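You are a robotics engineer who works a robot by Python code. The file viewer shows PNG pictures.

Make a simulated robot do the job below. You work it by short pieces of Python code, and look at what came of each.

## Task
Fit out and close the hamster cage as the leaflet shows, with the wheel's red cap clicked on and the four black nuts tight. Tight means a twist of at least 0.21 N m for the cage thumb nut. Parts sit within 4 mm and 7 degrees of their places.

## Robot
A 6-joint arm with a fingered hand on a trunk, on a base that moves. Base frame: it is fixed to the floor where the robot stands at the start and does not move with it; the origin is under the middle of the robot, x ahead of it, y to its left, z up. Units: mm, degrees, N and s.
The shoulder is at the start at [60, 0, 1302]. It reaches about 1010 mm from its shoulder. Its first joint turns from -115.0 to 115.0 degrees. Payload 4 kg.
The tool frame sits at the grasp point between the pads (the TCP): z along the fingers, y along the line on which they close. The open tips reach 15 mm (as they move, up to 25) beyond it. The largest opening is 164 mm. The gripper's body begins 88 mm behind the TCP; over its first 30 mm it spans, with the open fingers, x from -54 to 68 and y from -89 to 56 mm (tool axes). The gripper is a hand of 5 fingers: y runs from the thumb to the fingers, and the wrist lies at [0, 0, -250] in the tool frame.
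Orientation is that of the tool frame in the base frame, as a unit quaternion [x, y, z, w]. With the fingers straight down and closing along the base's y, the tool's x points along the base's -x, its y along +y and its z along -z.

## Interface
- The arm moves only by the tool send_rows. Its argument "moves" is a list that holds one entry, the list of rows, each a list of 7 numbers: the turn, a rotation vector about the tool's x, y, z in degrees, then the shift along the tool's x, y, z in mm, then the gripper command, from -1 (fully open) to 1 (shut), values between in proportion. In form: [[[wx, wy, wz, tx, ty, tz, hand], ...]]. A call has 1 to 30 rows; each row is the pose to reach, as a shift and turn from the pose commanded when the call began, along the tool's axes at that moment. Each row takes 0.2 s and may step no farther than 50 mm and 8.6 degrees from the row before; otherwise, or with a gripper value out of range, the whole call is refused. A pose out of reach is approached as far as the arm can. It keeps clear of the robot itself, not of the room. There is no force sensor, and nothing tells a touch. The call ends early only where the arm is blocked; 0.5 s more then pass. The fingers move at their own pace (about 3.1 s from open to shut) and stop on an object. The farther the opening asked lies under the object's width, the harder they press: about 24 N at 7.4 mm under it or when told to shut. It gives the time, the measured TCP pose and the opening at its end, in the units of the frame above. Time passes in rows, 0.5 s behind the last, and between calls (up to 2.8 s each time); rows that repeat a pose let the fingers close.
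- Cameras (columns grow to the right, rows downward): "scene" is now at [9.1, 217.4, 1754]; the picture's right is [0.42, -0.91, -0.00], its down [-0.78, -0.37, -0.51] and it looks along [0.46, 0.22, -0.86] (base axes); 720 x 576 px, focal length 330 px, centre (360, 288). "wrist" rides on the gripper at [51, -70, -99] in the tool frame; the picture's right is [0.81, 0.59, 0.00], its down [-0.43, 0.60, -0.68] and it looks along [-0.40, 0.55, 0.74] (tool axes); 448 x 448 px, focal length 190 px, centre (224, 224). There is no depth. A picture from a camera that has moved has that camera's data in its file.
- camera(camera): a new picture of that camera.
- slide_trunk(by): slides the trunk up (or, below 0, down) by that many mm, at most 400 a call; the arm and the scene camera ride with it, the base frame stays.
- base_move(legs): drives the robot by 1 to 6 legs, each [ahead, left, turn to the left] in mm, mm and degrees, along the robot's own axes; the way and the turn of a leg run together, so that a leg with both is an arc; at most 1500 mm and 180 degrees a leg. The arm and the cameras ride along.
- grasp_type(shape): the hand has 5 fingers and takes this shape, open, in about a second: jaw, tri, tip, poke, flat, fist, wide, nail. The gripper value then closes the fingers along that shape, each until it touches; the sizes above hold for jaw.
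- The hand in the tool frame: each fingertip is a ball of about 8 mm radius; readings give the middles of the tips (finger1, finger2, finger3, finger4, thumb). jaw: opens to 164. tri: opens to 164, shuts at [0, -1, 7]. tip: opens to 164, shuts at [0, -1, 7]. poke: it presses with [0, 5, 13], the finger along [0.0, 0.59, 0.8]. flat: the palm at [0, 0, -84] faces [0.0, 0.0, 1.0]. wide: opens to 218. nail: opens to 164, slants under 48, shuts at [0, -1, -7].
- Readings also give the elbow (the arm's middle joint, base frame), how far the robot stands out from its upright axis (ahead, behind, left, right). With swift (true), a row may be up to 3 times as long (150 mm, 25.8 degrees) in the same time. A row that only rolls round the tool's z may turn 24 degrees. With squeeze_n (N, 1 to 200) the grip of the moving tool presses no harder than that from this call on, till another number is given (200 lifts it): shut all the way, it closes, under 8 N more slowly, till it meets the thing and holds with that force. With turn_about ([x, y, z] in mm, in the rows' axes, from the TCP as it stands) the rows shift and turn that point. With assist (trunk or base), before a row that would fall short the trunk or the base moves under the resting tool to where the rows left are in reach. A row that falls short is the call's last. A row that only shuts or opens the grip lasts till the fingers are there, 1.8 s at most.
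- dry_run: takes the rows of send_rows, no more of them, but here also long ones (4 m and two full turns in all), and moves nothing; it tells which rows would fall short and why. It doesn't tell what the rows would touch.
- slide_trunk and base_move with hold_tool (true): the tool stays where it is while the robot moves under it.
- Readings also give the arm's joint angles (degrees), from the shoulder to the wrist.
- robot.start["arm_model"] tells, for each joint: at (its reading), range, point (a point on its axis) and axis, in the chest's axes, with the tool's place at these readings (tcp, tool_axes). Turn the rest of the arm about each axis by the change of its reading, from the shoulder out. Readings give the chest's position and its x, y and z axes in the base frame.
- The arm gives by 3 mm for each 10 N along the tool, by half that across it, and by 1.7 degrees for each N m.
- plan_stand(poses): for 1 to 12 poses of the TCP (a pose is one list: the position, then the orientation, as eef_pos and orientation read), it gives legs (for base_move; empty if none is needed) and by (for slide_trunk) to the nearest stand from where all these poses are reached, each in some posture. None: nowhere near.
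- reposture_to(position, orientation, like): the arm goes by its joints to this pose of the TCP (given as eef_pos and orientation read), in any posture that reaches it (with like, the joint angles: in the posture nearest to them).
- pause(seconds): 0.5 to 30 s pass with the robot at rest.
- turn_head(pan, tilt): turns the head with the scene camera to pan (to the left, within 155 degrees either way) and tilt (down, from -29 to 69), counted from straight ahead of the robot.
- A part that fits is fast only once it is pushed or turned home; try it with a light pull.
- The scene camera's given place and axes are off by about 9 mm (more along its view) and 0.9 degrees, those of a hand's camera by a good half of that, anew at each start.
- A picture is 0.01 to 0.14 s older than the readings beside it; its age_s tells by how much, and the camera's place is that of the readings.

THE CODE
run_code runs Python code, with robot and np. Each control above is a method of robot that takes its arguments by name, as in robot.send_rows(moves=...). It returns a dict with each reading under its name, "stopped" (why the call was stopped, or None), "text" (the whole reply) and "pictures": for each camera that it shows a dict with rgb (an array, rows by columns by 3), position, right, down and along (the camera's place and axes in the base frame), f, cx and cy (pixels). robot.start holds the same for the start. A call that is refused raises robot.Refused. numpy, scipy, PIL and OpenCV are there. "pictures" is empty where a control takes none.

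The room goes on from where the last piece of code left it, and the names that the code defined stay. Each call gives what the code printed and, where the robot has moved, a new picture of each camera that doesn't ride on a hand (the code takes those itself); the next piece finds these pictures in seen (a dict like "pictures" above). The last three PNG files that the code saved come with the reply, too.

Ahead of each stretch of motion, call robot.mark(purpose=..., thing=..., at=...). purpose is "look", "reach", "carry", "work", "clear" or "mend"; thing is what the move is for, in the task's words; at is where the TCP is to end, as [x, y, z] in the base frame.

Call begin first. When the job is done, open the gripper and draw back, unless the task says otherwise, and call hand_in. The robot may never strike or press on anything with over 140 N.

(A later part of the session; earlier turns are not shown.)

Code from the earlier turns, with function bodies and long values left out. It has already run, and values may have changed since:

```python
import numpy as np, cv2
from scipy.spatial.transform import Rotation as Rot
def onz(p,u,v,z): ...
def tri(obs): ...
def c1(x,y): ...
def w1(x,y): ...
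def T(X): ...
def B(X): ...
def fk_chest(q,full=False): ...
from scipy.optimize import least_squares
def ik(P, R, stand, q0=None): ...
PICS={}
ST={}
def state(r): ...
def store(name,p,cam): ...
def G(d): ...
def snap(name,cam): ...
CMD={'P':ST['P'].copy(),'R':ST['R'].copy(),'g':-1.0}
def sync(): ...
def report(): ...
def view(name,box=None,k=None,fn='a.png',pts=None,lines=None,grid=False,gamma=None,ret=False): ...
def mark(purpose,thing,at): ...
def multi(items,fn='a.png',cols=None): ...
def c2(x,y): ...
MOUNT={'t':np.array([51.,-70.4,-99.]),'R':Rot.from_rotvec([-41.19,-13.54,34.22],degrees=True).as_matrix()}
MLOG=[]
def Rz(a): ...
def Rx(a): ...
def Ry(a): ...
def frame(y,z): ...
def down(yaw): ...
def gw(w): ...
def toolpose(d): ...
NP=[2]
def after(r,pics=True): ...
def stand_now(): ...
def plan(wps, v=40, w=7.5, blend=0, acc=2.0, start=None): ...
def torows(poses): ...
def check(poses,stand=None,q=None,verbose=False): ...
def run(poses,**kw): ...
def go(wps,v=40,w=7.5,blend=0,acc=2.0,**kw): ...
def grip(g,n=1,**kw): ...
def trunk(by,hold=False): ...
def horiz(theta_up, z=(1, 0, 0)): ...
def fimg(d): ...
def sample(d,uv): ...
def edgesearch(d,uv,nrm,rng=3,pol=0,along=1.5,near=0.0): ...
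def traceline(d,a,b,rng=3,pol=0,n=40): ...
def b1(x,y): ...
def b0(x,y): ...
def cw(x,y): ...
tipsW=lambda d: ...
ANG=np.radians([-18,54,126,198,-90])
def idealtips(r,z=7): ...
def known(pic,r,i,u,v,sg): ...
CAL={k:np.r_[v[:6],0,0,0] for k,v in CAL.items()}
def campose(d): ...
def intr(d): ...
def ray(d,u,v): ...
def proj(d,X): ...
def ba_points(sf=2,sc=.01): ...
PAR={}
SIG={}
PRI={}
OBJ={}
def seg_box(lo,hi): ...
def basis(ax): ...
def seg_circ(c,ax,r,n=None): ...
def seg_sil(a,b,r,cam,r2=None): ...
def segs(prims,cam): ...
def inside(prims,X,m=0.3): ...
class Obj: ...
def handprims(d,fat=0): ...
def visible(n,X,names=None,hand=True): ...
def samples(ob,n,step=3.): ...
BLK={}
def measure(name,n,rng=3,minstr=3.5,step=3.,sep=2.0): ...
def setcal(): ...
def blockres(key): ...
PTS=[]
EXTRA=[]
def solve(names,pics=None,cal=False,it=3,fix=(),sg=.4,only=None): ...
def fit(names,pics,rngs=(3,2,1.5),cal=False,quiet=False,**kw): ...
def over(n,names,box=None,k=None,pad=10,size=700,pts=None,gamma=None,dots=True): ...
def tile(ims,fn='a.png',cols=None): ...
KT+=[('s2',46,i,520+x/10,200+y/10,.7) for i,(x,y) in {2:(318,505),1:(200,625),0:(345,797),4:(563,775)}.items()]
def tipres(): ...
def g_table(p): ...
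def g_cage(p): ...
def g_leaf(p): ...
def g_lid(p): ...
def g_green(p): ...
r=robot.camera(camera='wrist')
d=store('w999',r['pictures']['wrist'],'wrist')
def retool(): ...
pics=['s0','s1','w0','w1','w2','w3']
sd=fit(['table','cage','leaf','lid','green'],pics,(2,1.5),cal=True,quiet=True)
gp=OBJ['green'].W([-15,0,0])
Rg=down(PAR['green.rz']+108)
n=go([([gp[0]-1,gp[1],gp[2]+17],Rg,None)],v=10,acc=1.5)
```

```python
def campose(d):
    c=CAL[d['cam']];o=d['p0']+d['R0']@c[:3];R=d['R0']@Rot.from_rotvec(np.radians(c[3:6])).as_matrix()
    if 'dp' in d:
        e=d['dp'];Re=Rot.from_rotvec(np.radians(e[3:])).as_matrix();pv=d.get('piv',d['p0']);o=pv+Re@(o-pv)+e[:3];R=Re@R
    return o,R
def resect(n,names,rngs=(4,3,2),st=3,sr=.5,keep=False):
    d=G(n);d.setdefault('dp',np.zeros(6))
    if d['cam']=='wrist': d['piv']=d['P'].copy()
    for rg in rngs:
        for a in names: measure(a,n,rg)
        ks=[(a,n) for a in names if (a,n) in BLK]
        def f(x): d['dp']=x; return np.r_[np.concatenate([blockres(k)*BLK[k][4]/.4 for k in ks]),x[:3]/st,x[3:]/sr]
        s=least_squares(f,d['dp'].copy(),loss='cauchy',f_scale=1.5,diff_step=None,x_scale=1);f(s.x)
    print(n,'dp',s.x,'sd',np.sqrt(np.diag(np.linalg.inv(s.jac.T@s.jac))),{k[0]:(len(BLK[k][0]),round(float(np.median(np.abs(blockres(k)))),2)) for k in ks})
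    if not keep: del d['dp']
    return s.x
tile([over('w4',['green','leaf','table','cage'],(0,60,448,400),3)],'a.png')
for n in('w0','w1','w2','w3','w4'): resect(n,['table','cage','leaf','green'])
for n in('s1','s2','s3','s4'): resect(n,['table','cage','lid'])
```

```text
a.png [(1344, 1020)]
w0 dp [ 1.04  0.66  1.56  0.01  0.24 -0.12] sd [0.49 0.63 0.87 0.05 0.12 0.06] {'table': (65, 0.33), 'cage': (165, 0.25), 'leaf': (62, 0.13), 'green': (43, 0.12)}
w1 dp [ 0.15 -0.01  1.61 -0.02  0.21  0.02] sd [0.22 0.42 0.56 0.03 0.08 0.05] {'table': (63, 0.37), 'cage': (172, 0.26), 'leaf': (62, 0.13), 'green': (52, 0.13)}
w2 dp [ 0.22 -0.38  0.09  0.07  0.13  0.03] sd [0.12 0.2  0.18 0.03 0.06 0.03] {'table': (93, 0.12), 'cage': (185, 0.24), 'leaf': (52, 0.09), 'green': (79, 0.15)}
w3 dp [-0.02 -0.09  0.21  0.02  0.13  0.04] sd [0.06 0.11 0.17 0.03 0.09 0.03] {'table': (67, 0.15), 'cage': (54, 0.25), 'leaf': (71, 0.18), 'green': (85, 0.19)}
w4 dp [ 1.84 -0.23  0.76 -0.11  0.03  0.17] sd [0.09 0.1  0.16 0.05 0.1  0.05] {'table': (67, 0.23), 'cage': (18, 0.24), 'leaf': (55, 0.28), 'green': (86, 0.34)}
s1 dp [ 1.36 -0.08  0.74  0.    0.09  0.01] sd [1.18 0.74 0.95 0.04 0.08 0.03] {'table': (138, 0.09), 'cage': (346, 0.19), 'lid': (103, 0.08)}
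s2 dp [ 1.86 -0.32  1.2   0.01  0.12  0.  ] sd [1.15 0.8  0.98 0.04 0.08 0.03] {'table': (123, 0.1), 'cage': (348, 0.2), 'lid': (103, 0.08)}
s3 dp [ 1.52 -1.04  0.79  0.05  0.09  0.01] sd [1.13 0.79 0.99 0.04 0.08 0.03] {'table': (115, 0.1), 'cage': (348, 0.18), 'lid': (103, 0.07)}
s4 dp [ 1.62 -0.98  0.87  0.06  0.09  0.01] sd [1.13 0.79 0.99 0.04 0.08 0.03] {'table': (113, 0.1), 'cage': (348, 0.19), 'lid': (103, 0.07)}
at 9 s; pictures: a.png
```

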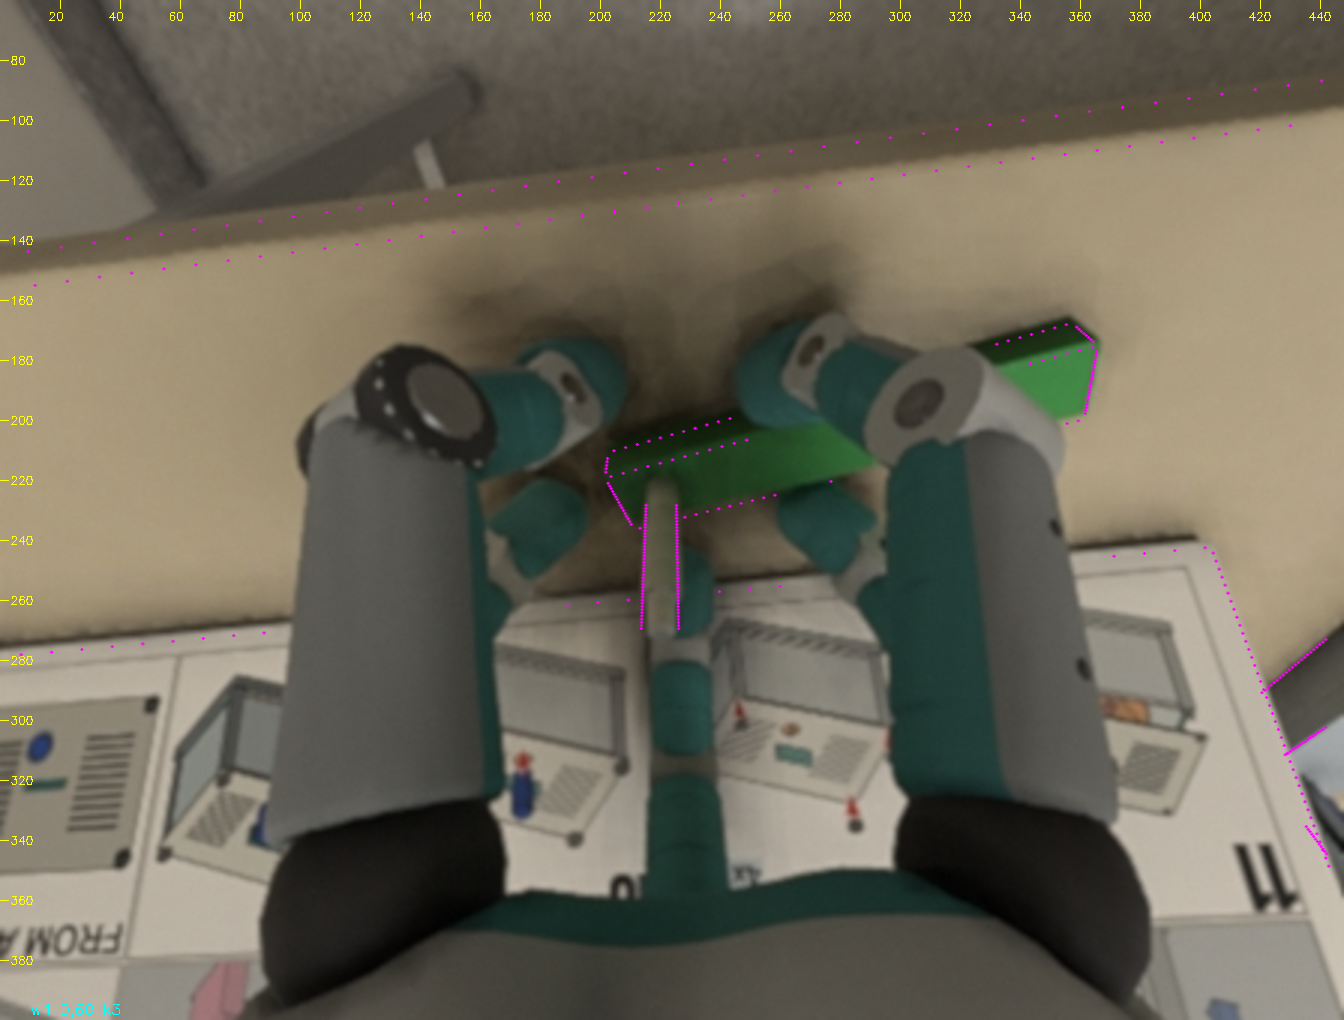

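```python
src=open('fitlib.py').read()
src=src.replace("P_,R_=(ST['P'],ST['R']) if d is None else (G(d)['P'],G(d)['R'])","P_,R_=tp(d)")
src=src.replace("(Q-d['P'])@d['R']","(Q-tp(d)[0])@tp(d)[1]")
src=src.replace("terms=[(OBJ[k[0]].allkeys()+","terms=[(OBJ[k[0]].allkeys()+pkeys(k[1],OBJ[k[0]].held)+").replace("terms.append((OBJ[on].allkeys()+","terms.append((OBJ[on].allkeys()+pkeys(n,OBJ[on].held)+")
src=src.replace("fix=(),sg=.4,only=None):","fix=(),sg=.4,only=None,pp=(),frozen=()):").replace("free=[k for n in names for k in OBJ[n].keys.values()]","free=[k for n in names if n not in frozen for k in OBJ[n].keys.values() if only is None or k.split('.')[-1] in only]+[k for n in pp for k in pkeys(n)]").replace(" and (only is None or k.split('.')[-1] in only)]","]")
src=src.replace("            OBJ[a].show(sd);print(","            (a in kw.get('frozen',())) or OBJ[a].show(sd);print(a,")
src=src.replace("PAR={};SIG={};PRI={};OBJ={}","").replace("BLK={}","").replace("PTS=[] ","").replace("EXTRA=[] ","")
src+=r'''
DK=('dx','dy','dz','da','db','dc')
def pkeys(n,held=False): return [n+'.'+k for k in DK]+(['w'+n[1:]+'.'+k for k in DK] if held and n[0]=='s' else [])
def dpose(n):
    e=[PAR[n+'.'+k] for k in DK];return np.array(e[:3]),cv2.Rodrigues(np.radians(e[3:]))[0]
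def tp(d=None):
    n='w%d'%(NP[0]-1) if d is None else 'w'+G(d)['name'][1:];w=PICS[n];t,Re=dpose(n);return w['P0']+t,Re@w['Rt']
def campose(d):
    c=CAL[d['cam']]
    if d['cam']=='wrist': P,R=tp(d);o=P+R@MOUNT['t'];R=R@MOUNT['R']
    else: t,Re=dpose(d['name']);o=d['p0']+t;R=Re@d['R0']
    return o+R@c[:3],R@cv2.Rodrigues(np.radians(c[3:6]))[0]
def register(n,Peef=None):
    d=PICS[n];d['name']=n
    if n[0]=='w': P,R=toolpose(d);d['P0']=(P+Peef)/2;d['Rt']=R;d['Peef']=Peef;d['Pcam']=P
    for k,s in zip(DK,[.6 if n[0]=='w' else .8]*3+[.06]*3): PAR[n+'.'+k]=PRI[n+'.'+k]=0.;SIG[n+'.'+k]=s
def after(r):
    state(r); n=NP[0]; NP[0]+=1
    w=snap('w%d'%n,'wrist');register('w%d'%n,ST['P'].copy())
    MLOG.append(np.r_[ST['R'].T@(w['p0']-ST['P']),Rot.from_matrix(ST['R'].T@w['R0']).as_rotvec(degrees=True)])
    ST['P'],ST['R']=tp();snap('s%d'%n,'scene');register('s%d'%n);print('pic',n,end=' ');report();return n
def sync(): CMD['P'],CMD['R']=tp()
def tipsW(d): P,R=tp(d);return P+G(d)['tips']@R.T
def locate(n,names,rngs=(3,2,1.5)):
    if isinstance(n,int): n='w%d'%n
    sd=fit(names,[n],rngs,quiet=True,pp=[n],frozen=names)
    print(n,'dp',np.array([PAR[k] for k in pkeys(n)]),'sd',np.array([sd[k] for k in pkeys(n)[:3]]),{a:(len(BLK[(a,n)][0]),round(float(np.median(np.abs(blockres((a,n))))),2)) for a in names if (a,n) in BLK},'tool',tp(n)[0])
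'''
open('fitlib.py','w').write(src); exec(src)
MOUNT['t']=np.array([50.8,-70.,-99.2])
ms=[[51.79,-70.4,-98.39],[50,-71.4,-99.5]]+[m[:3] for m in MLOG]
for i in range(5):
    w=PICS['w%d'%i];w.pop('dp',None);R=toolpose(w)[1];register('w%d'%i,w['p0']-R@np.array(ms[i]));PICS['s%d'%i].pop('dp',None);register('s%d'%i)
def tipres(): return [(proj(n,tp(n)[0]+tp(n)[1]@idealtips(r+PAR['tipr90' if r>80 else 'tipr'],7+PAR['tipz'])[i])-[u,v])/s_ for n,r,i,u,v,s_ in KT]
EXTRA[0]=(EXTRA[0][0],tipres)
for c in('scene6','wrist6'): PAR[c]=0;SIG[c]=0
pics=['s0','s1','s4','w0','w1','w2','w3','w4']
sd=fit(['table','cage','leaf','lid','green'],pics,(3,2,1.5),cal=True,quiet=True,pp=pics)
for a in('table','leaf','green'): OBJ[a].show(sd)
print(CAL,PAR['tipr'],PAR['tipz'])
for n in pics: print(n,np.array([PAR[k] for k in pkeys(n)]),tp(n)[0],G('w'+n[1:])['Pcam']-tp(n)[0],G('w'+n[1:])['Peef']-tp(n)[0])
R_,t_=OBJ['green'].pose();print((tipsW('w4')-t_)@R_)
```

```text
table {'x': '482.11+-1.23', 'z': '739.43+-1.34', 'rz': '0.77+-0.11', 'y0': '-775.62+-0.78', 'y1': '581.91+-1.95', 't': '27.76+-0.48'}
leaf {'x': '597.14+-0.91', 'y': '-322.42+-0.59', 'z': '744.56+-1.34', 'ry': '29.95+-0.09', 'rz': '2.06+-0.12', 'w': '420.88+-0.77', 'h': '300.87+-0.52'}
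green {'x': '556.38+-0.80', 'y': '-492.38+-0.50', 'z': '739.43+-1.34', 'rz': '-77.13+-0.15', 'L': '111.08+-0.32', 'w': '19.59+-0.16', 't': '10.72+-0.19', 'e': '11.48+-0.19', 'pr': '4.10+-0.07'}
{'scene': array([-4.15,  3.33, 24.06,  0.48,  0.13, -0.89,  0.  ,  0.  ,  0.  ]), 'wrist': array([-1.51, -5.97, -8.33,  0.35, -0.19,  0.81,  0.  ,  0.  ,  0.  ])} 3.1100232865055055 -0.25282035607801917
s0 [ 0.14 -0.06  0.17 -0.01 -0.02  0.02] [ 279.14 -422.61 1062.39] [-0.43  0.04 -0.5 ] [ 0.59 -0.28  0.31]
s1 [ 0.35  0.2  -0.   -0.02 -0.02  0.02] [ 278.7  -422.68  912.87] [-0.16 -0.54 -0.8 ] [ 0.1   1.05 -1.1 ]
s4 [ 0.45 -0.12  0.02  0.   -0.02  0.03] [ 553.83 -476.61  757.06] [-0.85 -0.62 -0.33] [0.74 0.75 1.4 ]
w0 [-0.08  0.12  0.1   0.05 -0.   -0.04] [ 279.14 -422.61 1062.39] [-0.43  0.04 -0.5 ] [ 0.59 -0.28  0.31]
w1 [ 0.03 -0.25  0.95  0.   -0.04 -0.02] [ 278.7  -422.68  912.87] [-0.16 -0.54 -0.8 ] [ 0.1   1.05 -1.1 ]
w2 [ 0.35  0.38 -0.62  0.03  0.03 -0.01] [ 518.12 -464.48  881.78] [ 0.74 -0.45  0.79] [-1.43 -0.31  0.45]
w3 [-0.85 -0.19 -0.03  0.01  0.02 -0.01] [ 548.06 -479.96  782.24] [ 0.93 -0.78  0.4 ] [ 0.76  1.17 -0.35]
w4 [ 0.05 -0.07 -0.54 -0.08 -0.    0.07] [ 553.83 -476.61  757.06] [-0.85 -0.62 -0.33] [0.74 0.75 1.4 ]
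[[-44.29 -18.45  11.69]
 [-44.37  20.99  11.62]
 [ -4.46  33.43  11.13]
 [ 19.06   1.15  10.81]
 [ -4.67 -32.09  11.52]]
at 9 s; pictures: none, as the robot has not moved
```

```python
sync();P0=CMD['P'].copy()
n=go([(P0+[-1.5,-0.3,-4],None,gw(50))],v=5,acc=1)
print(ST['tips']); locate(n,['table','cage','leaf'])
```

```text
pic 5 t 9.6 stopped None P [ 553.24 -478.02  754.68] err [ 0.92 -1.11  1.62] rot err [-0.03 -0.07  0.08] w 49.4 q [  2.1  67.7   0.   64.5   0.3  47.5 -72.4] chest [   3.2    -0.66 1151.  ]
[[ 29.2 -10.2   6.3]
 [ 17.6  24.7   5.6]
 [-16.8  24.    6.1]
 [-28.7 -10.    5.5]
 [  0.4 -31.4   5.9]]
w5 dp [-0.47  0.69 -0.78  0.    0.05 -0.04] sd [0.11 0.22 0.2 ] {'table': (72, 0.29), 'cage': (14, 0.18), 'leaf': (55, 0.21)} tool [ 552.78 -477.33  753.89]
at 10 s; pictures: scene
```

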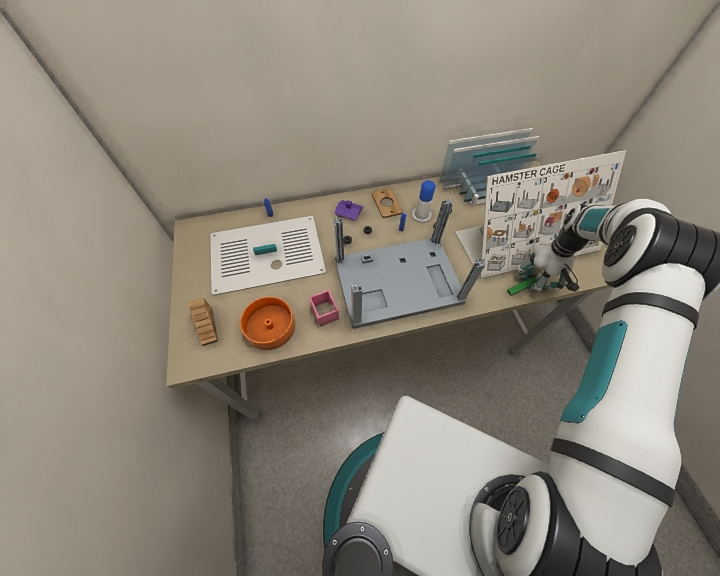

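```python
n=grip(1,squeeze_n=20)
print(ST['tips']); locate(n,['table','cage','leaf'])
tile([over('w%d'%n,['green'],(120,130,400,300),4)],'a.png')
```

```text
pic 6 t 10.5 stopped None P [ 553.88 -476.88  756.1 ] err [1.55 0.03 3.05] rot err [ 0.01 -0.11  0.14] w 34.1 q [  2.1  67.7   0.   64.3   0.4  47.7 -72.4] chest [   2.95   -0.33 1151.  ]
[[ 27.   -8.7   7.3]
 [ 15.8  23.2   6.9]
 [-14.4  18.6   6.5]
 [-22.3  -6.7   7.5]
 [  0.  -24.1   6.1]]
w6 dp [-0.45 -0.33 -0.25  0.01  0.04 -0.07] sd [0.1  0.22 0.2 ] {'table': (72, 0.33), 'cage': (15, 0.13), 'leaf': (55, 0.18)} tool [ 553.43 -477.21  755.86]
a.png [(1120, 680)]
at 11 s; pictures: scene, a.png
```

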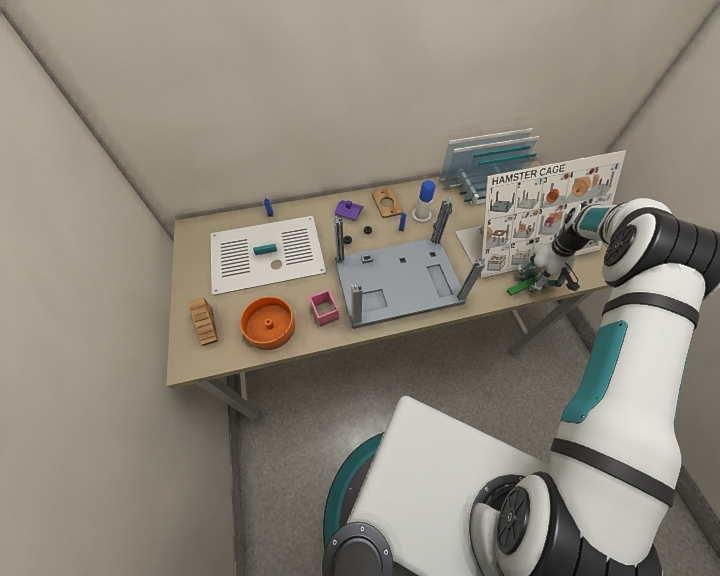

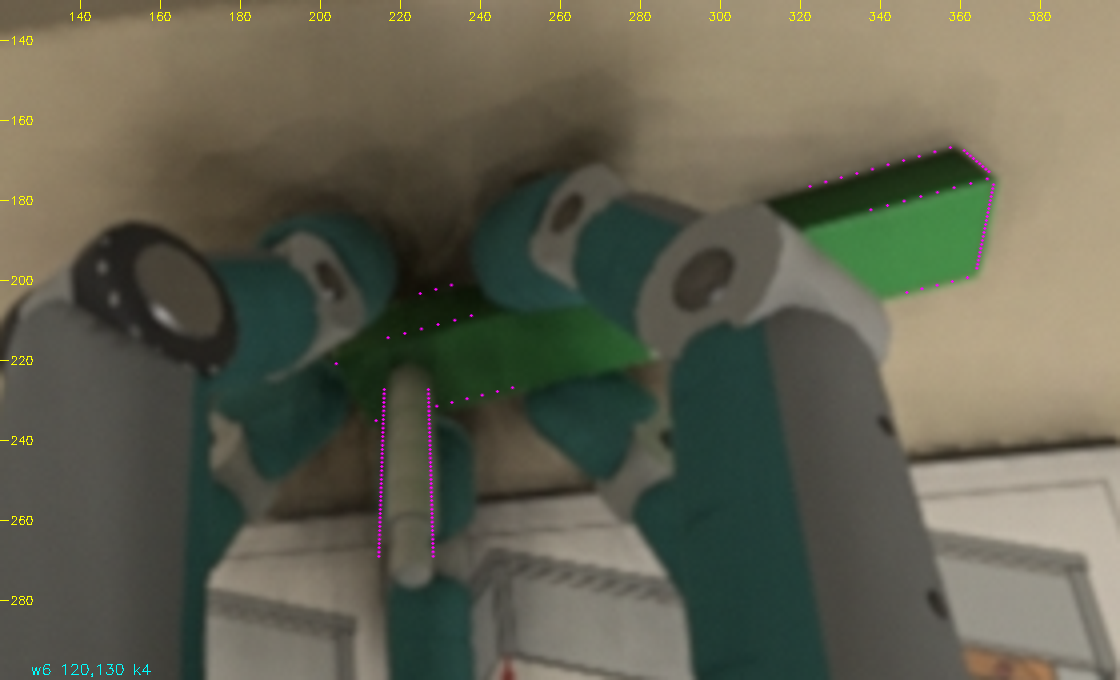

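```python
mark('carry','green wheel stand',[700,4,860])
P0=CMD['P'].copy()
n=run([(P0+[0,0,dz],CMD['R'],1) for dz in (2,3,3,5,10,18,25)])
print(ST['tips']); locate(n,['table','cage','leaf'])
Rw,tw=OBJ['green'].pose();P_,R_=tp('w6')
Obj('greenH',g_green,dict(x=((R_.T@(tw-P_))[0],5),y=((R_.T@(tw-P_))[1],5),z=((R_.T@(tw-P_))[2],5),rx=(0,5),ry=(0,5),rz=(0,5),L='green.L',w='green.w',t='green.t',e='green.e',pl='green.pl',pr='green.pr'),held=True,pics=[7,99]);OBJ['greenH'].R0=R_.T@Rw
OBJ['green'].pics=[0,6]
tile([over('w%d'%n,['greenH'],(120,130,400,300),4),over('s%d'%n,['greenH'],(495,230,595,310),8)],'a.png',1)
```

```text
pic 7 t 12.7 stopped None P [ 554.89 -475.81  780.04] err [2.56 1.09 1.98] rot err [0.09 0.04 0.13] w 24.5 q [  1.9  64.8   0.   66.    0.3  48.9 -72.2] chest [   3.28   -0.72 1150.9 ]
[[ 16.9 -11.1   2.8]
 [  8.8  18.4   4.1]
 [ -6.9  14.2   4.9]
 [-12.5  -3.5   5.4]
 [  0.1 -14.7   5.5]]
w7 dp [-0.53 -0.45 -0.41 -0.06  0.03  0.  ] sd [0.11 0.22 0.21] {'table': (65, 0.24), 'cage': (55, 0.18), 'leaf': (56, 0.22)} tool [ 554.36 -476.26  779.63]
a.png [(1120, 680), (800, 640)]
at 13 s; pictures: scene, a.png
```

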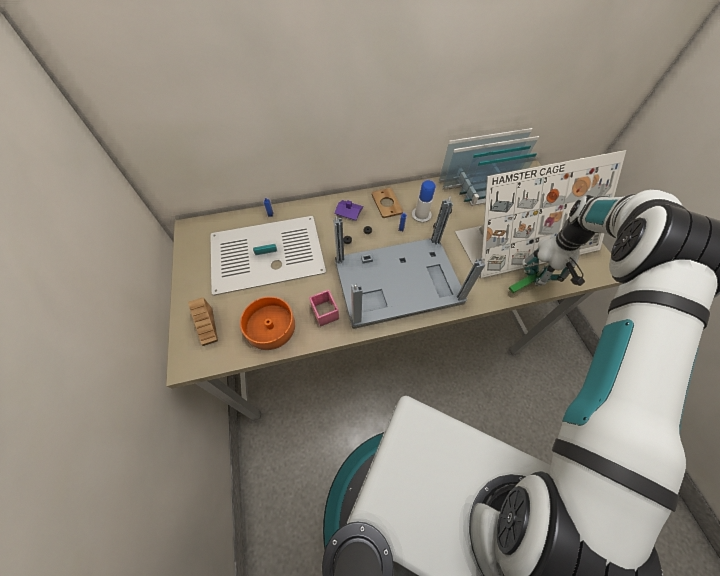

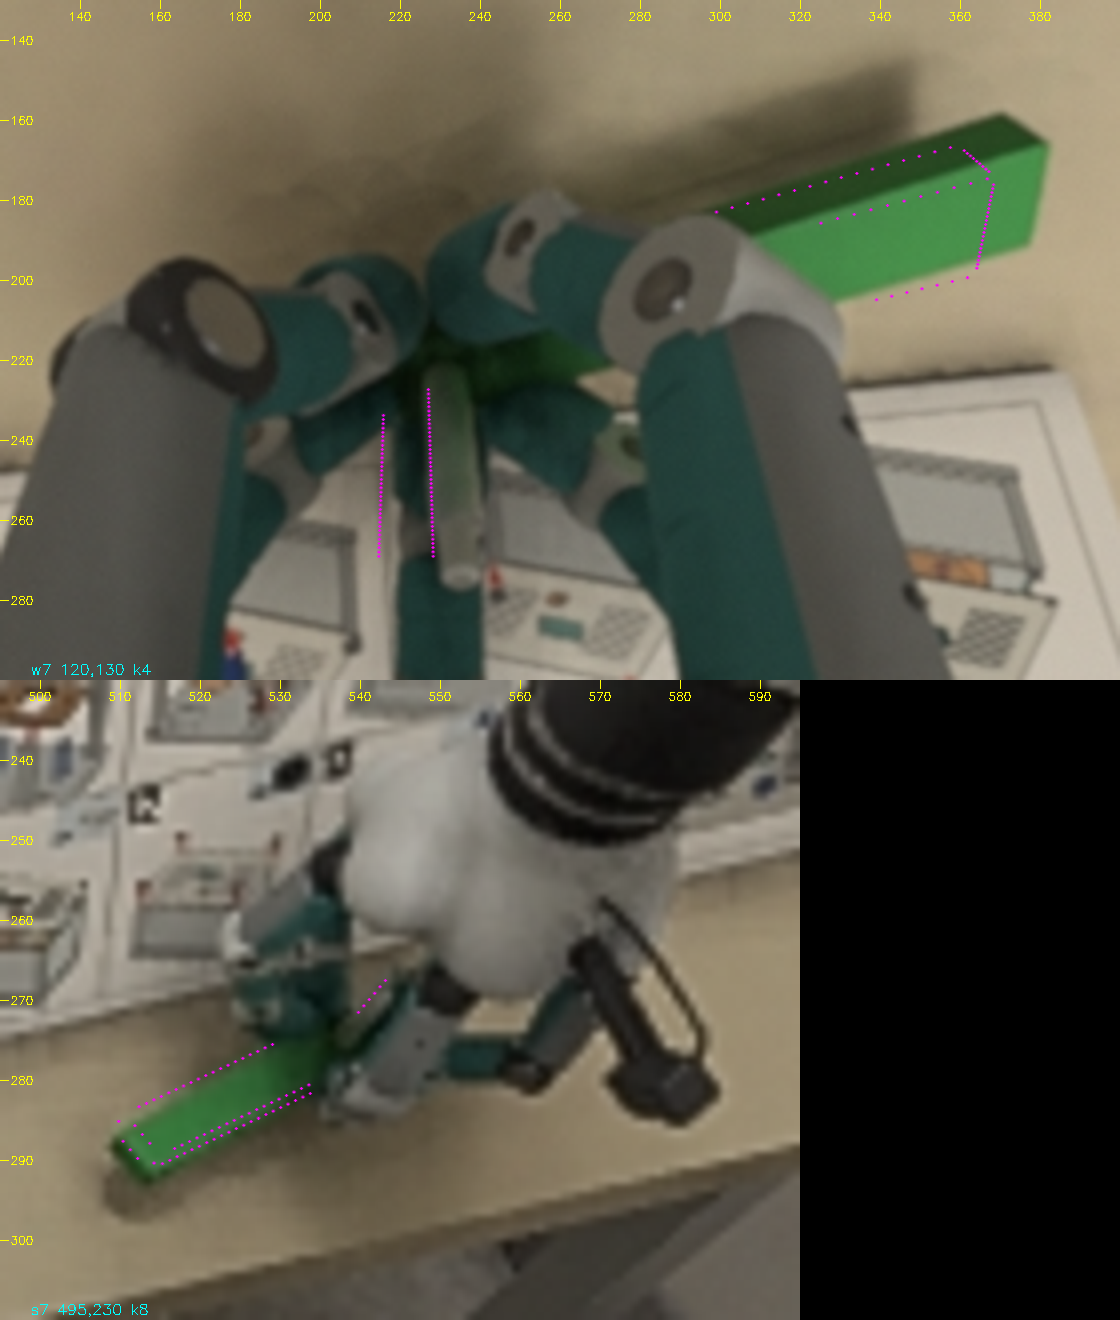

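```python
PAR['greenH.x']+=8;PAR['greenH.y']+=0.5
PTS+=[('greenH',lambda p:np.array([-p.L,-p.w/2,p.t]),'w7',120+1049/4,130+144/4,.5),('greenH',lambda p:np.array([-p.L,p.w/2,p.t]),'w7',120+1031/4,130+245/4,.5),('greenH',lambda p:np.array([-p.L,-p.w/2,0]),'w7',120+1003/4,130+111/4,.5)]
POSE=('x','y','z','rx','ry','rz')
solve(['greenH'],['w7'],only=POSE);PTS.clear()
sd=fit(['greenH'],['w7','s7'],(3,2,1.5),only=POSE)
R_,t_=OBJ['greenH'].pose();print((tipsW('w7')-t_)@R_);print(R_,t_,OBJ['greenH'].W([-111,0,0]))
tile([over('w7',['greenH'],(120,130,400,300),4)],'a.png',1)
```

```text
greenH {'x': '-7.86+-0.22', 'y': '-2.91+-0.59', 'z': '12.82+-0.84', 'rx': '0.20+-0.48', 'ry': '-1.87+-0.46', 'rz': '-2.05+-0.38', 'L': np.float64(111.08), 'w': np.float64(19.59), 't': np.float64(10.72), 'e': np.float64(11.48), 'pr': np.float64(4.1)}
greenH     {'w7': (87, 0.1), 's7': (26, 0.41)}
[[-21.16 -14.74  10.76]
 [-21.64  15.85   9.4 ]
 [ -5.43  16.18   8.07]
 [  4.86   0.74   7.27]
 [ -4.12 -13.52   7.5 ]]
[[ 0.26  0.97 -0.01]
 [-0.97  0.26  0.03]
 [ 0.03  0.    1.  ]] [ 555.96 -484.47  766.79] [ 527.29 -377.3   763.29]
a.png [(1120, 680)]
at 13 s; pictures: a.png
```

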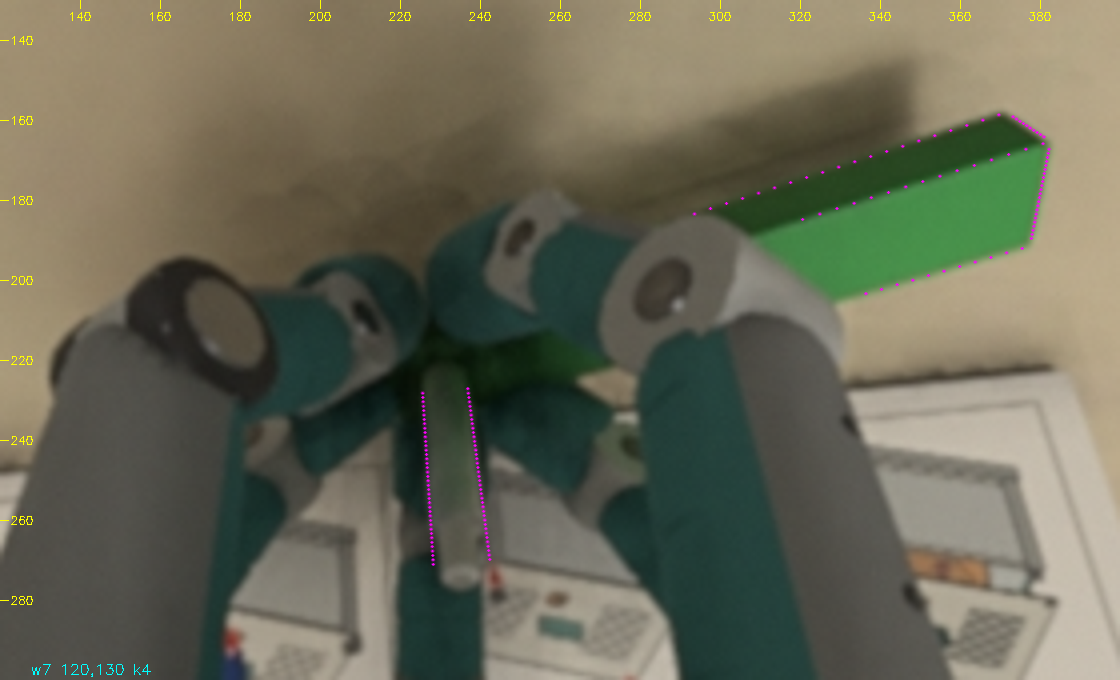

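```python
ZT=PAR['table.z']
view('s7',(180,185,350,360),7,'a.png',grid=True)
view('s7',(325,120,545,250),6,'b.png',grid=True)
```

```text
a.png s7 box (180, 185, 350, 360) k 7
b.png s7 box (325, 120, 545, 250) k 6
at 13 s; pictures: a.png, b.png
```

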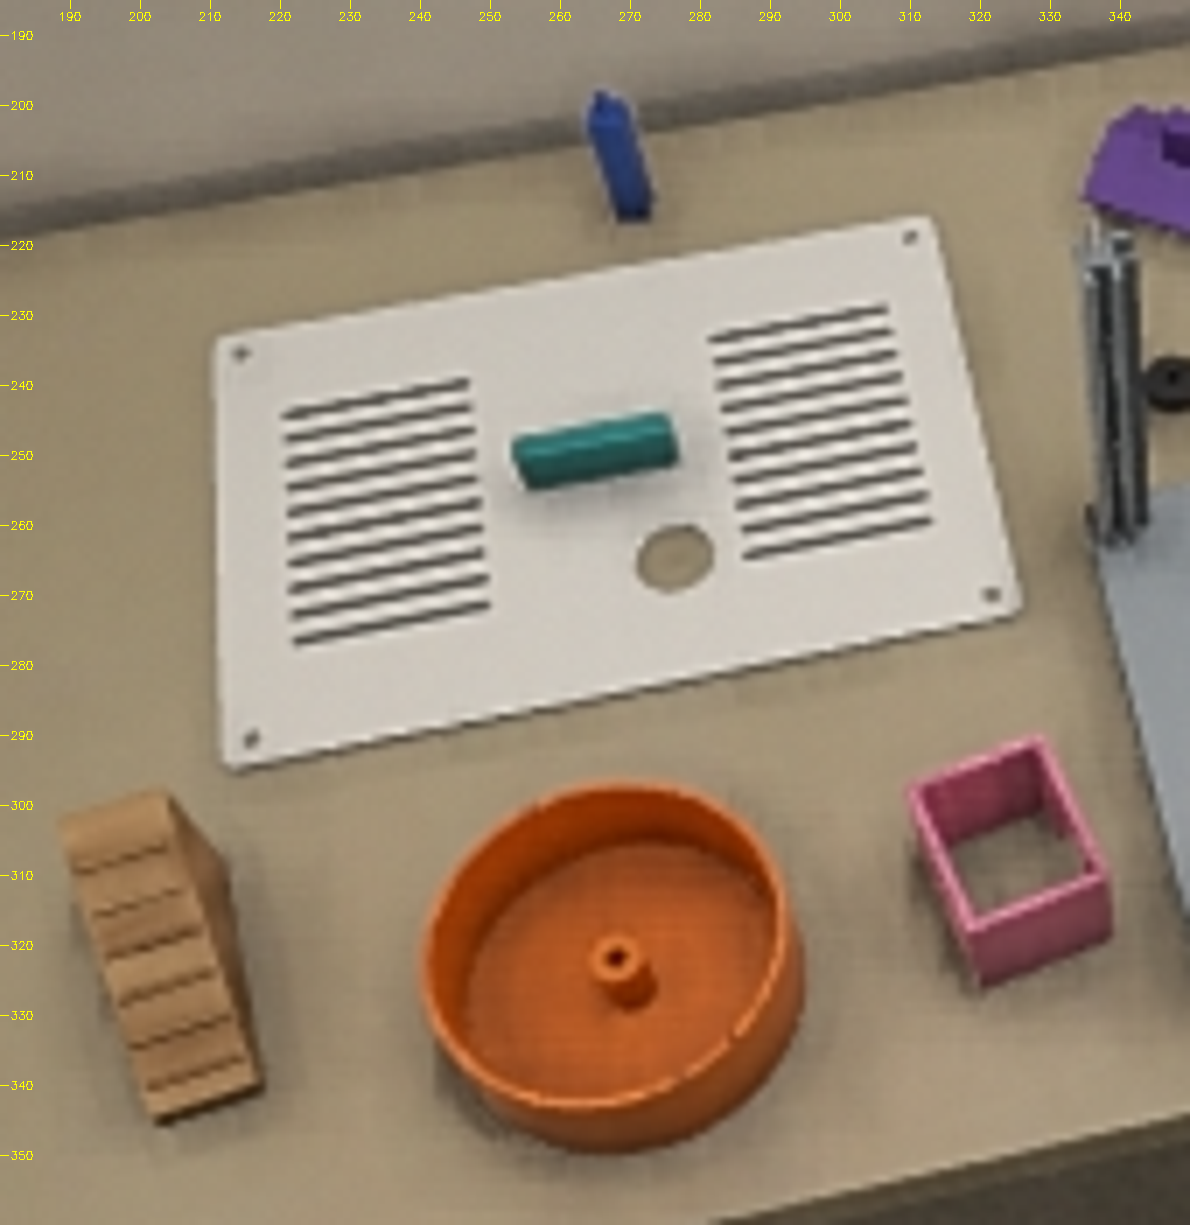

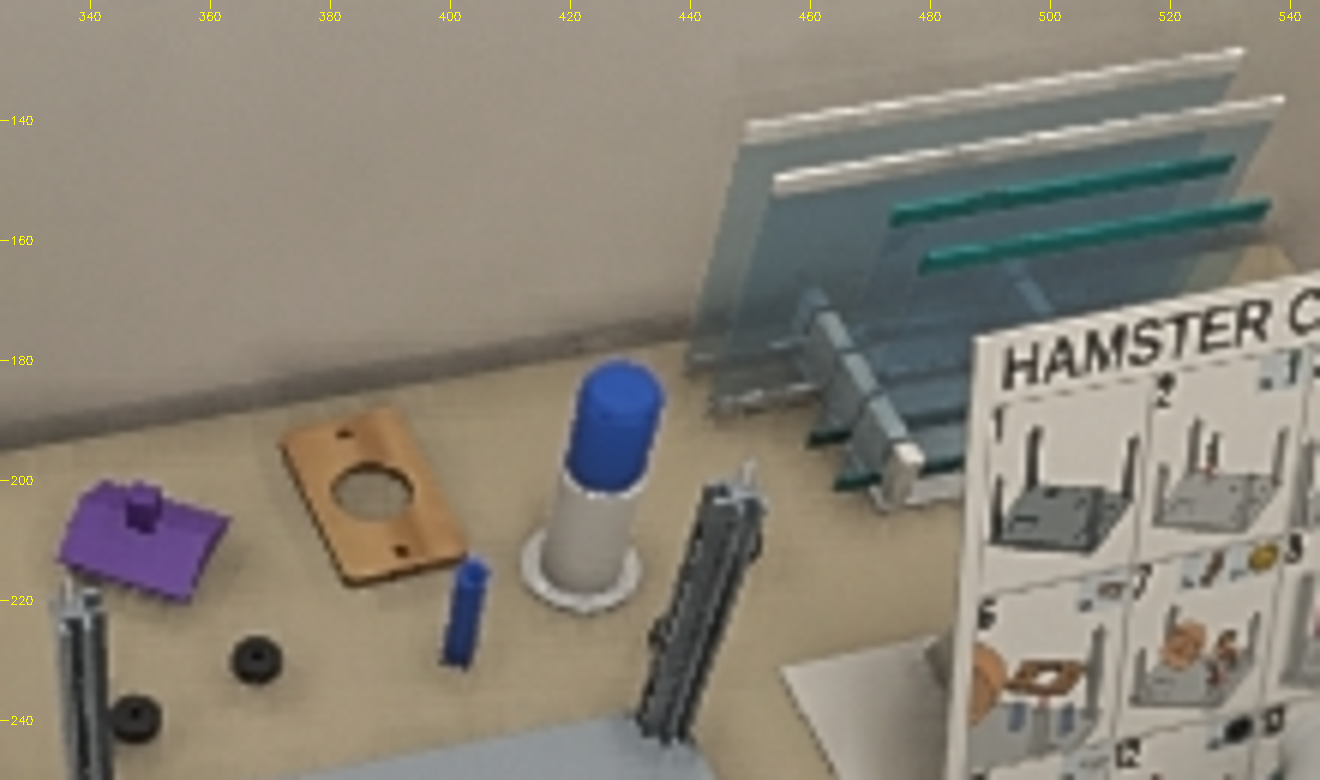

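```python
def hgt(n,base,top,z0):
    X=onz(n,*base,z0);o,d=ray(n,*top);s=((X[:2]-o[:2])@d[:2])/(d[:2]@d[:2]);return X,(o+s*d)[2]-z0
A=lambda x,y:(180+x/7,185+y/7);Bq=lambda x,y:(325+x/6,120+y/6)
print('wheel',onz('s7',*A(628,985),ZT+4),hgt('s7',A(628,985),A(617,957),ZT+4))
print('house',[onz('s7',*A(*p),ZT+50)[:2] for p in[(906,785),(1043,735),(1110,872),(972,929)]],hgt('s7',A(983,987),A(972,929),ZT))
print('bottle',hgt('s7',Bq(581,568),Bq(620,388),ZT+3));print('pegs',hgt('s7',Bq(456,661),Bq(476,556),ZT),hgt('s7',A(634,212),A(602,94),ZT))
print('ramp',[onz('s7',*A(*p),ZT)[:2] for p in[(158,1126),(265,1087),(230,878)]],hgt('s7',A(230,878),A(167,790),ZT))
print('panels',[onz('s7',*Bq(*p),ZT+178)[:2] for p in[(746,127),(1244,49),(776,180),(1284,100),(890,212),(1234,158),(920,260),(1270,204)]])
def g_wheel(p): return [('tube',(0,0,0),(0,0,p.h),p.r,p.r-p.t),('scyl',(0,0,0),(0,0,p.b),p.r-1),('circ',(0,0,p.b),(0,0,1),p.r-p.t),('cyl',(0,0,p.b),(0,0,p.hh),p.hr),('circ',(0,0,p.hh),(0,0,1),p.hole)]
X=onz('s7',*A(628,985),ZT+4)
Obj('wheel',g_wheel,dict(x=(X[0],10),y=(X[1],10),z='table.z',r=(70,5),h=(44,6),t=(3,1),b=(4,1),hh=(30,6),hr=(9,2),hole=(4.5,1)),pics=[0,999])
fit(['wheel'],['s0','s1','s7','w0','w1'],(4,3,2),fix=('table.z',))
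tile([over('s7',['wheel']),over('w0',['wheel']),over('w1',['wheel'])])
```

```text
wheel [580.78 313.38 743.43] (array([580.78, 313.38, 743.43]), np.float64(24.384884294746712))
house [array([619.38, 191.22]), array([629.93, 134.65]), array([563.87, 120.58]), array([551.71, 176.3 ])] (array([550.53, 176.99, 739.43]), np.float64(52.311958314620256))
bottle (array([ 883.48, -231.98,  742.43]), np.float64(130.9606072625736))
pegs (array([ 834.99, -143.  ,  739.43]), np.float64(82.29912359141667)) (array([996.79, 273.94, 739.43]), np.float64(76.39048803991852))
ramp [array([563.63, 494.46]), array([570.78, 454.49]), array([666.64, 467.22])] (array([666.64, 467.22, 739.43]), np.float64(70.20224395498155))
panels [array([1015.88, -338.56]), array([1021.56, -635.95]), array([ 970.64, -337.86]), array([ 974.95, -634.89]), array([ 933.5 , -386.28]), array([ 935.28, -583.68]), array([ 895.01, -386.18]), array([ 896.61, -583.68])]
wheel {'x': '578.09+-0.12', 'y': '311.67+-0.11', 'z': np.float64(739.43), 'r': '66.89+-0.10', 'h': '48.70+-0.20', 't': '-0.04+-0.13', 'b': '1.60+-0.41', 'hh': '27.61+-0.94', 'hr': '6.68+-0.35', 'hole': '5.24+-0.72'}
wheel     {'s0': (142, 0.21), 's1': (208, 0.23), 's7': (209, 0.19), 'w0': (88, 0.41), 'w1': (79, 0.32)}
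a.png [(666, 657), (682, 583), (649, 616)]
at 13 s; pictures: a.png
```

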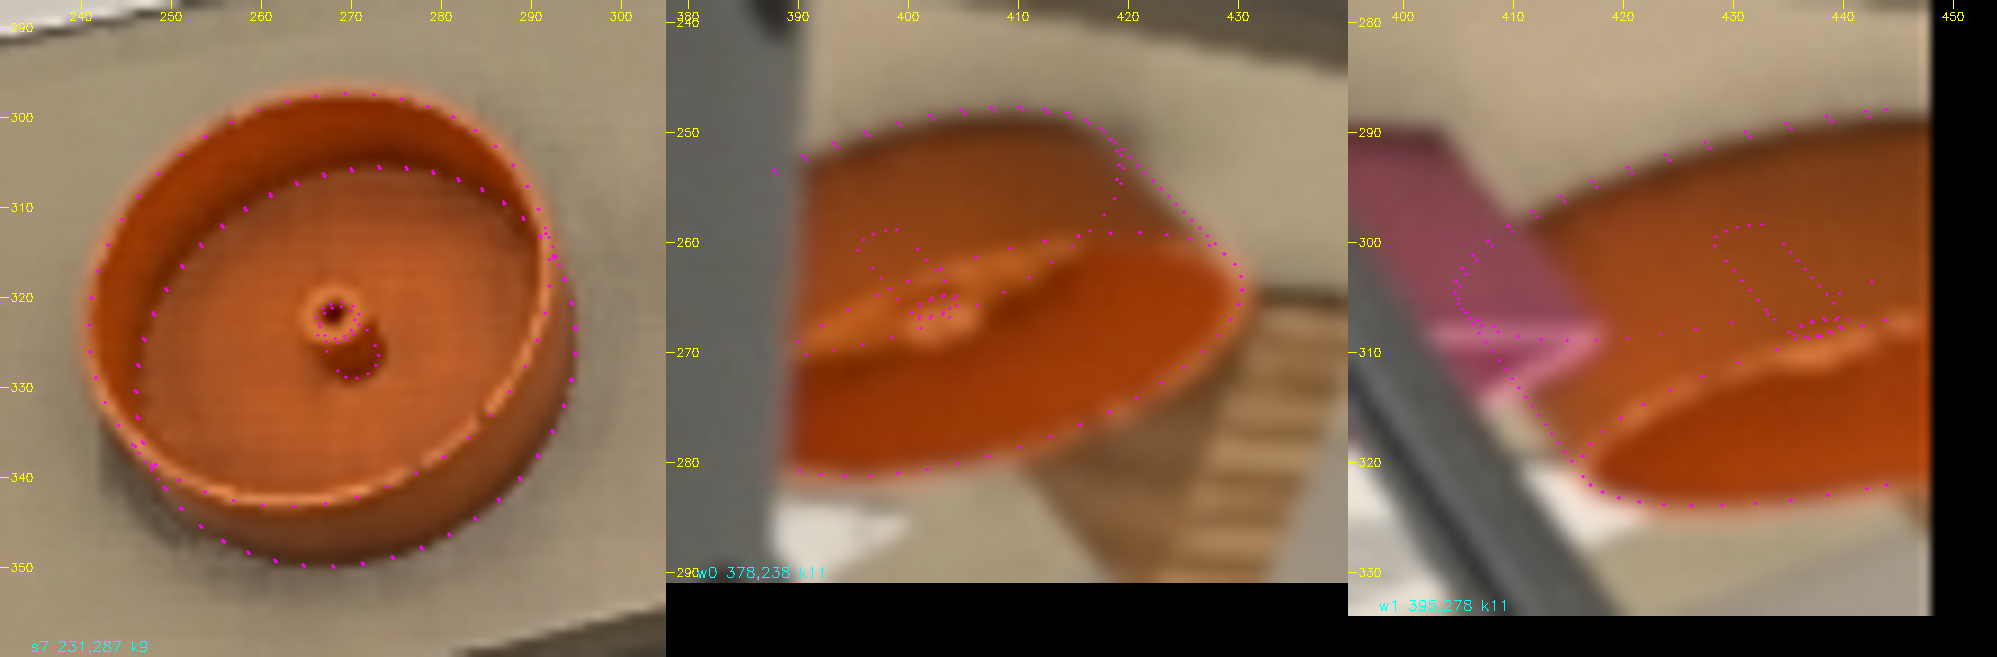

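```python
for k,v,s in(('t',3,0),('b',3,0),('hr',9,1),('hh',34,4),('hole',4.5,0),('h',46,4),('r',68,3)): PAR['wheel.'+k]=PRI['wheel.'+k]=v;SIG['wheel.'+k]=s
def blob(name,prims,x,y,rz=0,z=None): return Obj(name,lambda p:prims,dict(x=(x,0),y=(y,0),z=(ZT if z is None else z,0),rz=(rz,0)),pics=[0,999])
blob('houseB',[('sbox',(-35,-29,0),(35,29,54))],591,156,10)
blob('rampB',[('sbox',(-55,-21,0),(55,21,72))],617,481,8)
blob('bottleB',[('scyl',(0,0,0),(0,0,135),22),('scyl',(0,0,0),(0,0,5),32)],883,-232)
blob('peg1B',[('sbox',(-8,-8,0),(8,8,82))],838,-143);blob('peg2B',[('sbox',(-8,-8,0),(8,8,82))],998,274)
blob('rackB',[('sbox',(-65,-150,0),(65,150,182))],955,-486)
blob('wall',[('sbox',(0,-2000,-700),(100,2000,1500))],1065,0,.77)
blob('studs',[('scyl',(sx*108,sy*156,170),(sx*108,sy*156,190),4) for sx in(-1,1) for sy in(-1,1)],PAR['cage.x'],PAR['cage.y'],PAR['cage.rz'],PAR['cage.z'])
src2=r'''
def sdf(prims,X):
    D=np.full(len(X),1e9)
    for p in prims:
        k=p[0]
        if k in('box','sbox'):
            lo,hi=np.array(p[1]),np.array(p[2]);q=np.abs(X-(lo+hi)/2)-np.abs(hi-lo)/2
        elif k in('cyl','tube','scyl'):
            a=np.array(p[1],float);ax=np.array(p[2])-a;L=np.linalg.norm(ax);ax=ax/L;t=(X-a)@ax;r=np.linalg.norm(X-a-t[:,None]*ax,axis=1)
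            q=np.c_[np.abs(t-L/2)-L/2,(np.abs(r-(p[3]+p[4])/2)-(p[3]-p[4])/2) if k=='tube' else r-p[3]]
        else: continue
        D=np.minimum(D,np.linalg.norm(np.maximum(q,0),axis=1)+np.minimum(q.max(1),0))
    return D
def tips_for(g,shape='jaw'):
    r=np.interp((1-g)*82,[0,50,76,164],[7,30.5,46,90]);t=idealtips(r,6.5)
    if shape!='jaw':
        for i in UNUSED.get(shape,[0,3]): t[i]=idealtips(118,-12)[i]
    return t
UNUSED={}
def handspheres(tips):
    S=[]
    def cap(a,b,r,nm):
        a=np.array(a,float);b=np.array(b,float)
        for t in np.linspace(0,1,max(2,int(np.linalg.norm(b-a)/5)+1)): S.append((*(a+(b-a)*t),r,nm))
    for i,(a,t) in enumerate(zip(ANG,tips)):
        e=np.array([np.cos(a),np.sin(a),0]);r=np.hypot(t[0],t[1]);k=e*np.interp(r,[8,46,90,120],[50,66,70,85])+[0,0,-39]
        cap(e*36+[0,0,-115],e*38+[0,0,-100],20,5);cap(e*46+[0,0,-88],k,10.5,10+i);cap(k,t+e*2.5,8.3,i)
    cap((0,0,-130),(0,0,-260),42,6);cap((52,-72,-108),(52,-72,-109),22,7);cap((45,-62,-110),(20,-28,-135),10,7)
    return np.array(S)
HN={0:'f1',1:'f2',2:'f3',3:'f4',4:'th',5:'palm',6:'wrist',7:'cam',8:'held',9:'arm',10:'k1',11:'k2',12:'k3',13:'k4',14:'kth'}
def clear(poses,held=None,tips=None,skip=(),shape='jaw',thr=25,stand=None,q=None,arm=True):
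    n='w%d'%(NP[0]-1);obs=[(o.name,*o.pose(),o.geom(o.p())) for o in OBJ.values() if not o.held and not(o.parent and OBJ[o.parent].held) and o.pics!='off' and (o.pics is None or o.pics[1]>=NP[0]) and o.name not in skip]
    Hs=np.zeros((0,5))
    if held:
        o=OBJ[held];R,t=o.pose();P_,R_=tp();S=segs(o.geom(o.p()),np.array([300,200,500.]));X=np.vstack([S[:,0]+(S[:,1]-S[:,0])*a for a in np.linspace(0,1,9)]);X=((X@R.T+t)-P_)@R_;Hs=np.c_[X,np.zeros(len(X)),np.full(len(X),8)]
    best={};st=stand or stand_now();q=ST['q'] if q is None else q;full=[]
    for i,(P,R,g) in enumerate(poses):
        if i: full.append((i-.5,(P+poses[i-1][0])/2,Rot.from_matrix([R,poses[i-1][1]]).mean().as_matrix(),g))
        full.append((i,P,R,g))
    for i,P,R,g in full:
        S=np.vstack([handspheres(tips if tips is not None else tips_for(g,shape)),Hs]);X=S[:,:3]@R.T+P;rad=S[:,3];nm=S[:,4]
        if arm and i==int(i):
            q,e=ik(P,R,st,q);pts=[Rz(st[2])@p+[st[0],st[1],st[3]] for p in fk_chest(q,True)[2]]
            F=np.array([pts[5]+(pts[3]-pts[5])*t for t in np.linspace(0,1,25)]);X=np.vstack([X,F]);rad=np.r_[rad,np.linspace(58,75,25)];nm=np.r_[nm,np.full(25,9)]
        for name,Ro,to,pr in obs:
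            D=sdf(pr,(X-to)@Ro)-rad
            for c in np.unique(nm[D<thr]):
                v=D[nm==c].min();k=(name,HN[int(c)])
                if k not in best or v<best[k][0]: best[k]=(round(float(v),1),i)
    print('clear:',', '.join('%s/%s %.1f@%g'%(*k,*v) for k,v in sorted(best.items(),key=lambda kv:kv[1][0])[:14]) or 'all > %d'%thr)
def tool_for(held,Ro,to):
    R,t=OBJ[held].pose();P_,R_=tp();Rl=R_.T@R;tl=R_.T@(t-P_);Rt=Ro@Rl.T;return to-Rt@tl,Rt
def leafvis(P,R,tips):
    o=P+R@MOUNT['t'];Rc=R@MOUNT['R'];out=np.zeros((3,5));res=np.zeros((3,5))
    for r in range(3):
        for c in range(5):
            X=OBJ['leaf'].W([(0,-(8+81*(c+a)),262-85*(r+b)) for a in(.15,.5,.85) for b in(.15,.5,.85)]);x=(X-o)@Rc;ok=(x[:,2]>0)&(np.abs(x[:,:2]/x[:,2:]).max(1)<1.17)
            Q=o+(X-o)[:,None]*np.linspace(.03,1,80)[None,:,None];ok&=~inside(handprims(dict(tips=tips,cam='wrist')),(Q-P)@R).any(1);out[r,c]=ok.mean()
            uv=190*x[:,:2]/x[:,2:];res[r,c]=np.sqrt(abs(np.cross(uv[6]-uv[0],uv[2]-uv[0])))/.7
    return np.round(out*10).astype(int),np.round(res*(out>0)).astype(int)
'''
open('planlib.py','w').write(src2);exec(src2)
for o in('greenH',): OBJ[o].pics=[7,999]
Rc,tc=OBJ['cage'].pose();sock=OBJ['cage'].W([PAR['cage.sx'],PAR['cage.sy'],PAR['cage.ch']])
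Rup=Rc@np.array([[0,0,-1],[0,1,0],[1,0,0.]]);print(np.linalg.det(Rup),sock)
def green_at(h,dx=0,dy=0): return tool_for('greenH',Rup,sock+[dx,dy,h]+Rup@[PAR['green.L'],0,-PAR['green.t']/2])
Pe,Re=green_at(15);print(Pe,Re)
sync()
Rm=Rz(-35)@Ry(30)@horiz(198)
wps=[([535,-470,850],None,None),([520,-430,960],Rm,None),([560,-220,1060],Rz(-10)@Re,None),(Pe+[-10,0,160],Re,None)]
pl=plan(wps,blend=1.5);q=check(pl);clear(pl,'greenH',ST['tips'])
for i in range(6,14): v=leafvis(*pl[i][:2],ST['tips']);print(i,pl[i][0],v[0][:2].ravel(),v[1][:2].ravel())
```

```text
1.0 [726.11   0.66 770.65]
[718.37   1.2  888.79] [[-0.03 -0.02  1.  ]
 [-0.28  0.96  0.01]
 [-0.96 -0.28 -0.03]]
27 rows; max err 58.5 qmin [ -48.39   22.34   66.44 -164.      3.92  -76.05] qmax [  2.32  64.05 143.85   0.17  74.32  69.69] max step 107.40100903693781 end [ -48.39   34.25  124.07 -164.     66.55   67.78]
clear: cage/held 10.3@17, studs/held 13.4@17
6 [ 528.89 -453.72  894.77] [ 3  6  3  0 10  6  3  0  2 10] [63 60 57  0 52 62 59  0 54 52]
7 [ 527.39 -449.71  905.8 ] [ 4  8  0  3 10  6  1  0  3 10] [58 56  0 51 49 59 57  0 52 50]
8 [ 525.89 -445.7   916.83] [ 3  6  0  3 10  3  2  1  7 10] [54 52  0 49 48 57 55 53 52 50]
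9 [ 524.38 -441.69  927.86] [ 4  4  0  3 10  6  1  4  9 10] [51 50  0 48 47 55 54 53 52 51]
10 [ 522.88 -437.68  938.88] [ 4  2  0  8 10  2  2  9 10 10] [49 48  0 48 47 53 53 53 53 52]
11 [ 522.18 -430.65  950.44] [ 4  0  3 10 10  0  3 10 10 10] [47  0 48 48 49  0 53 54 55 55]
12 [ 523.73 -415.13  963.48] [ 1  1  9 10 10  0  7 10 10  7] [46 48 49 51 52  0 55 57 59 61]
13 [ 527.58 -390.93  978.04] [ 1  9 10 10  7  2 10 10  8  0] [47 50 52 56 59 56 59 63 67  0]
at 13 s; pictures: none, as the robot has not moved
```

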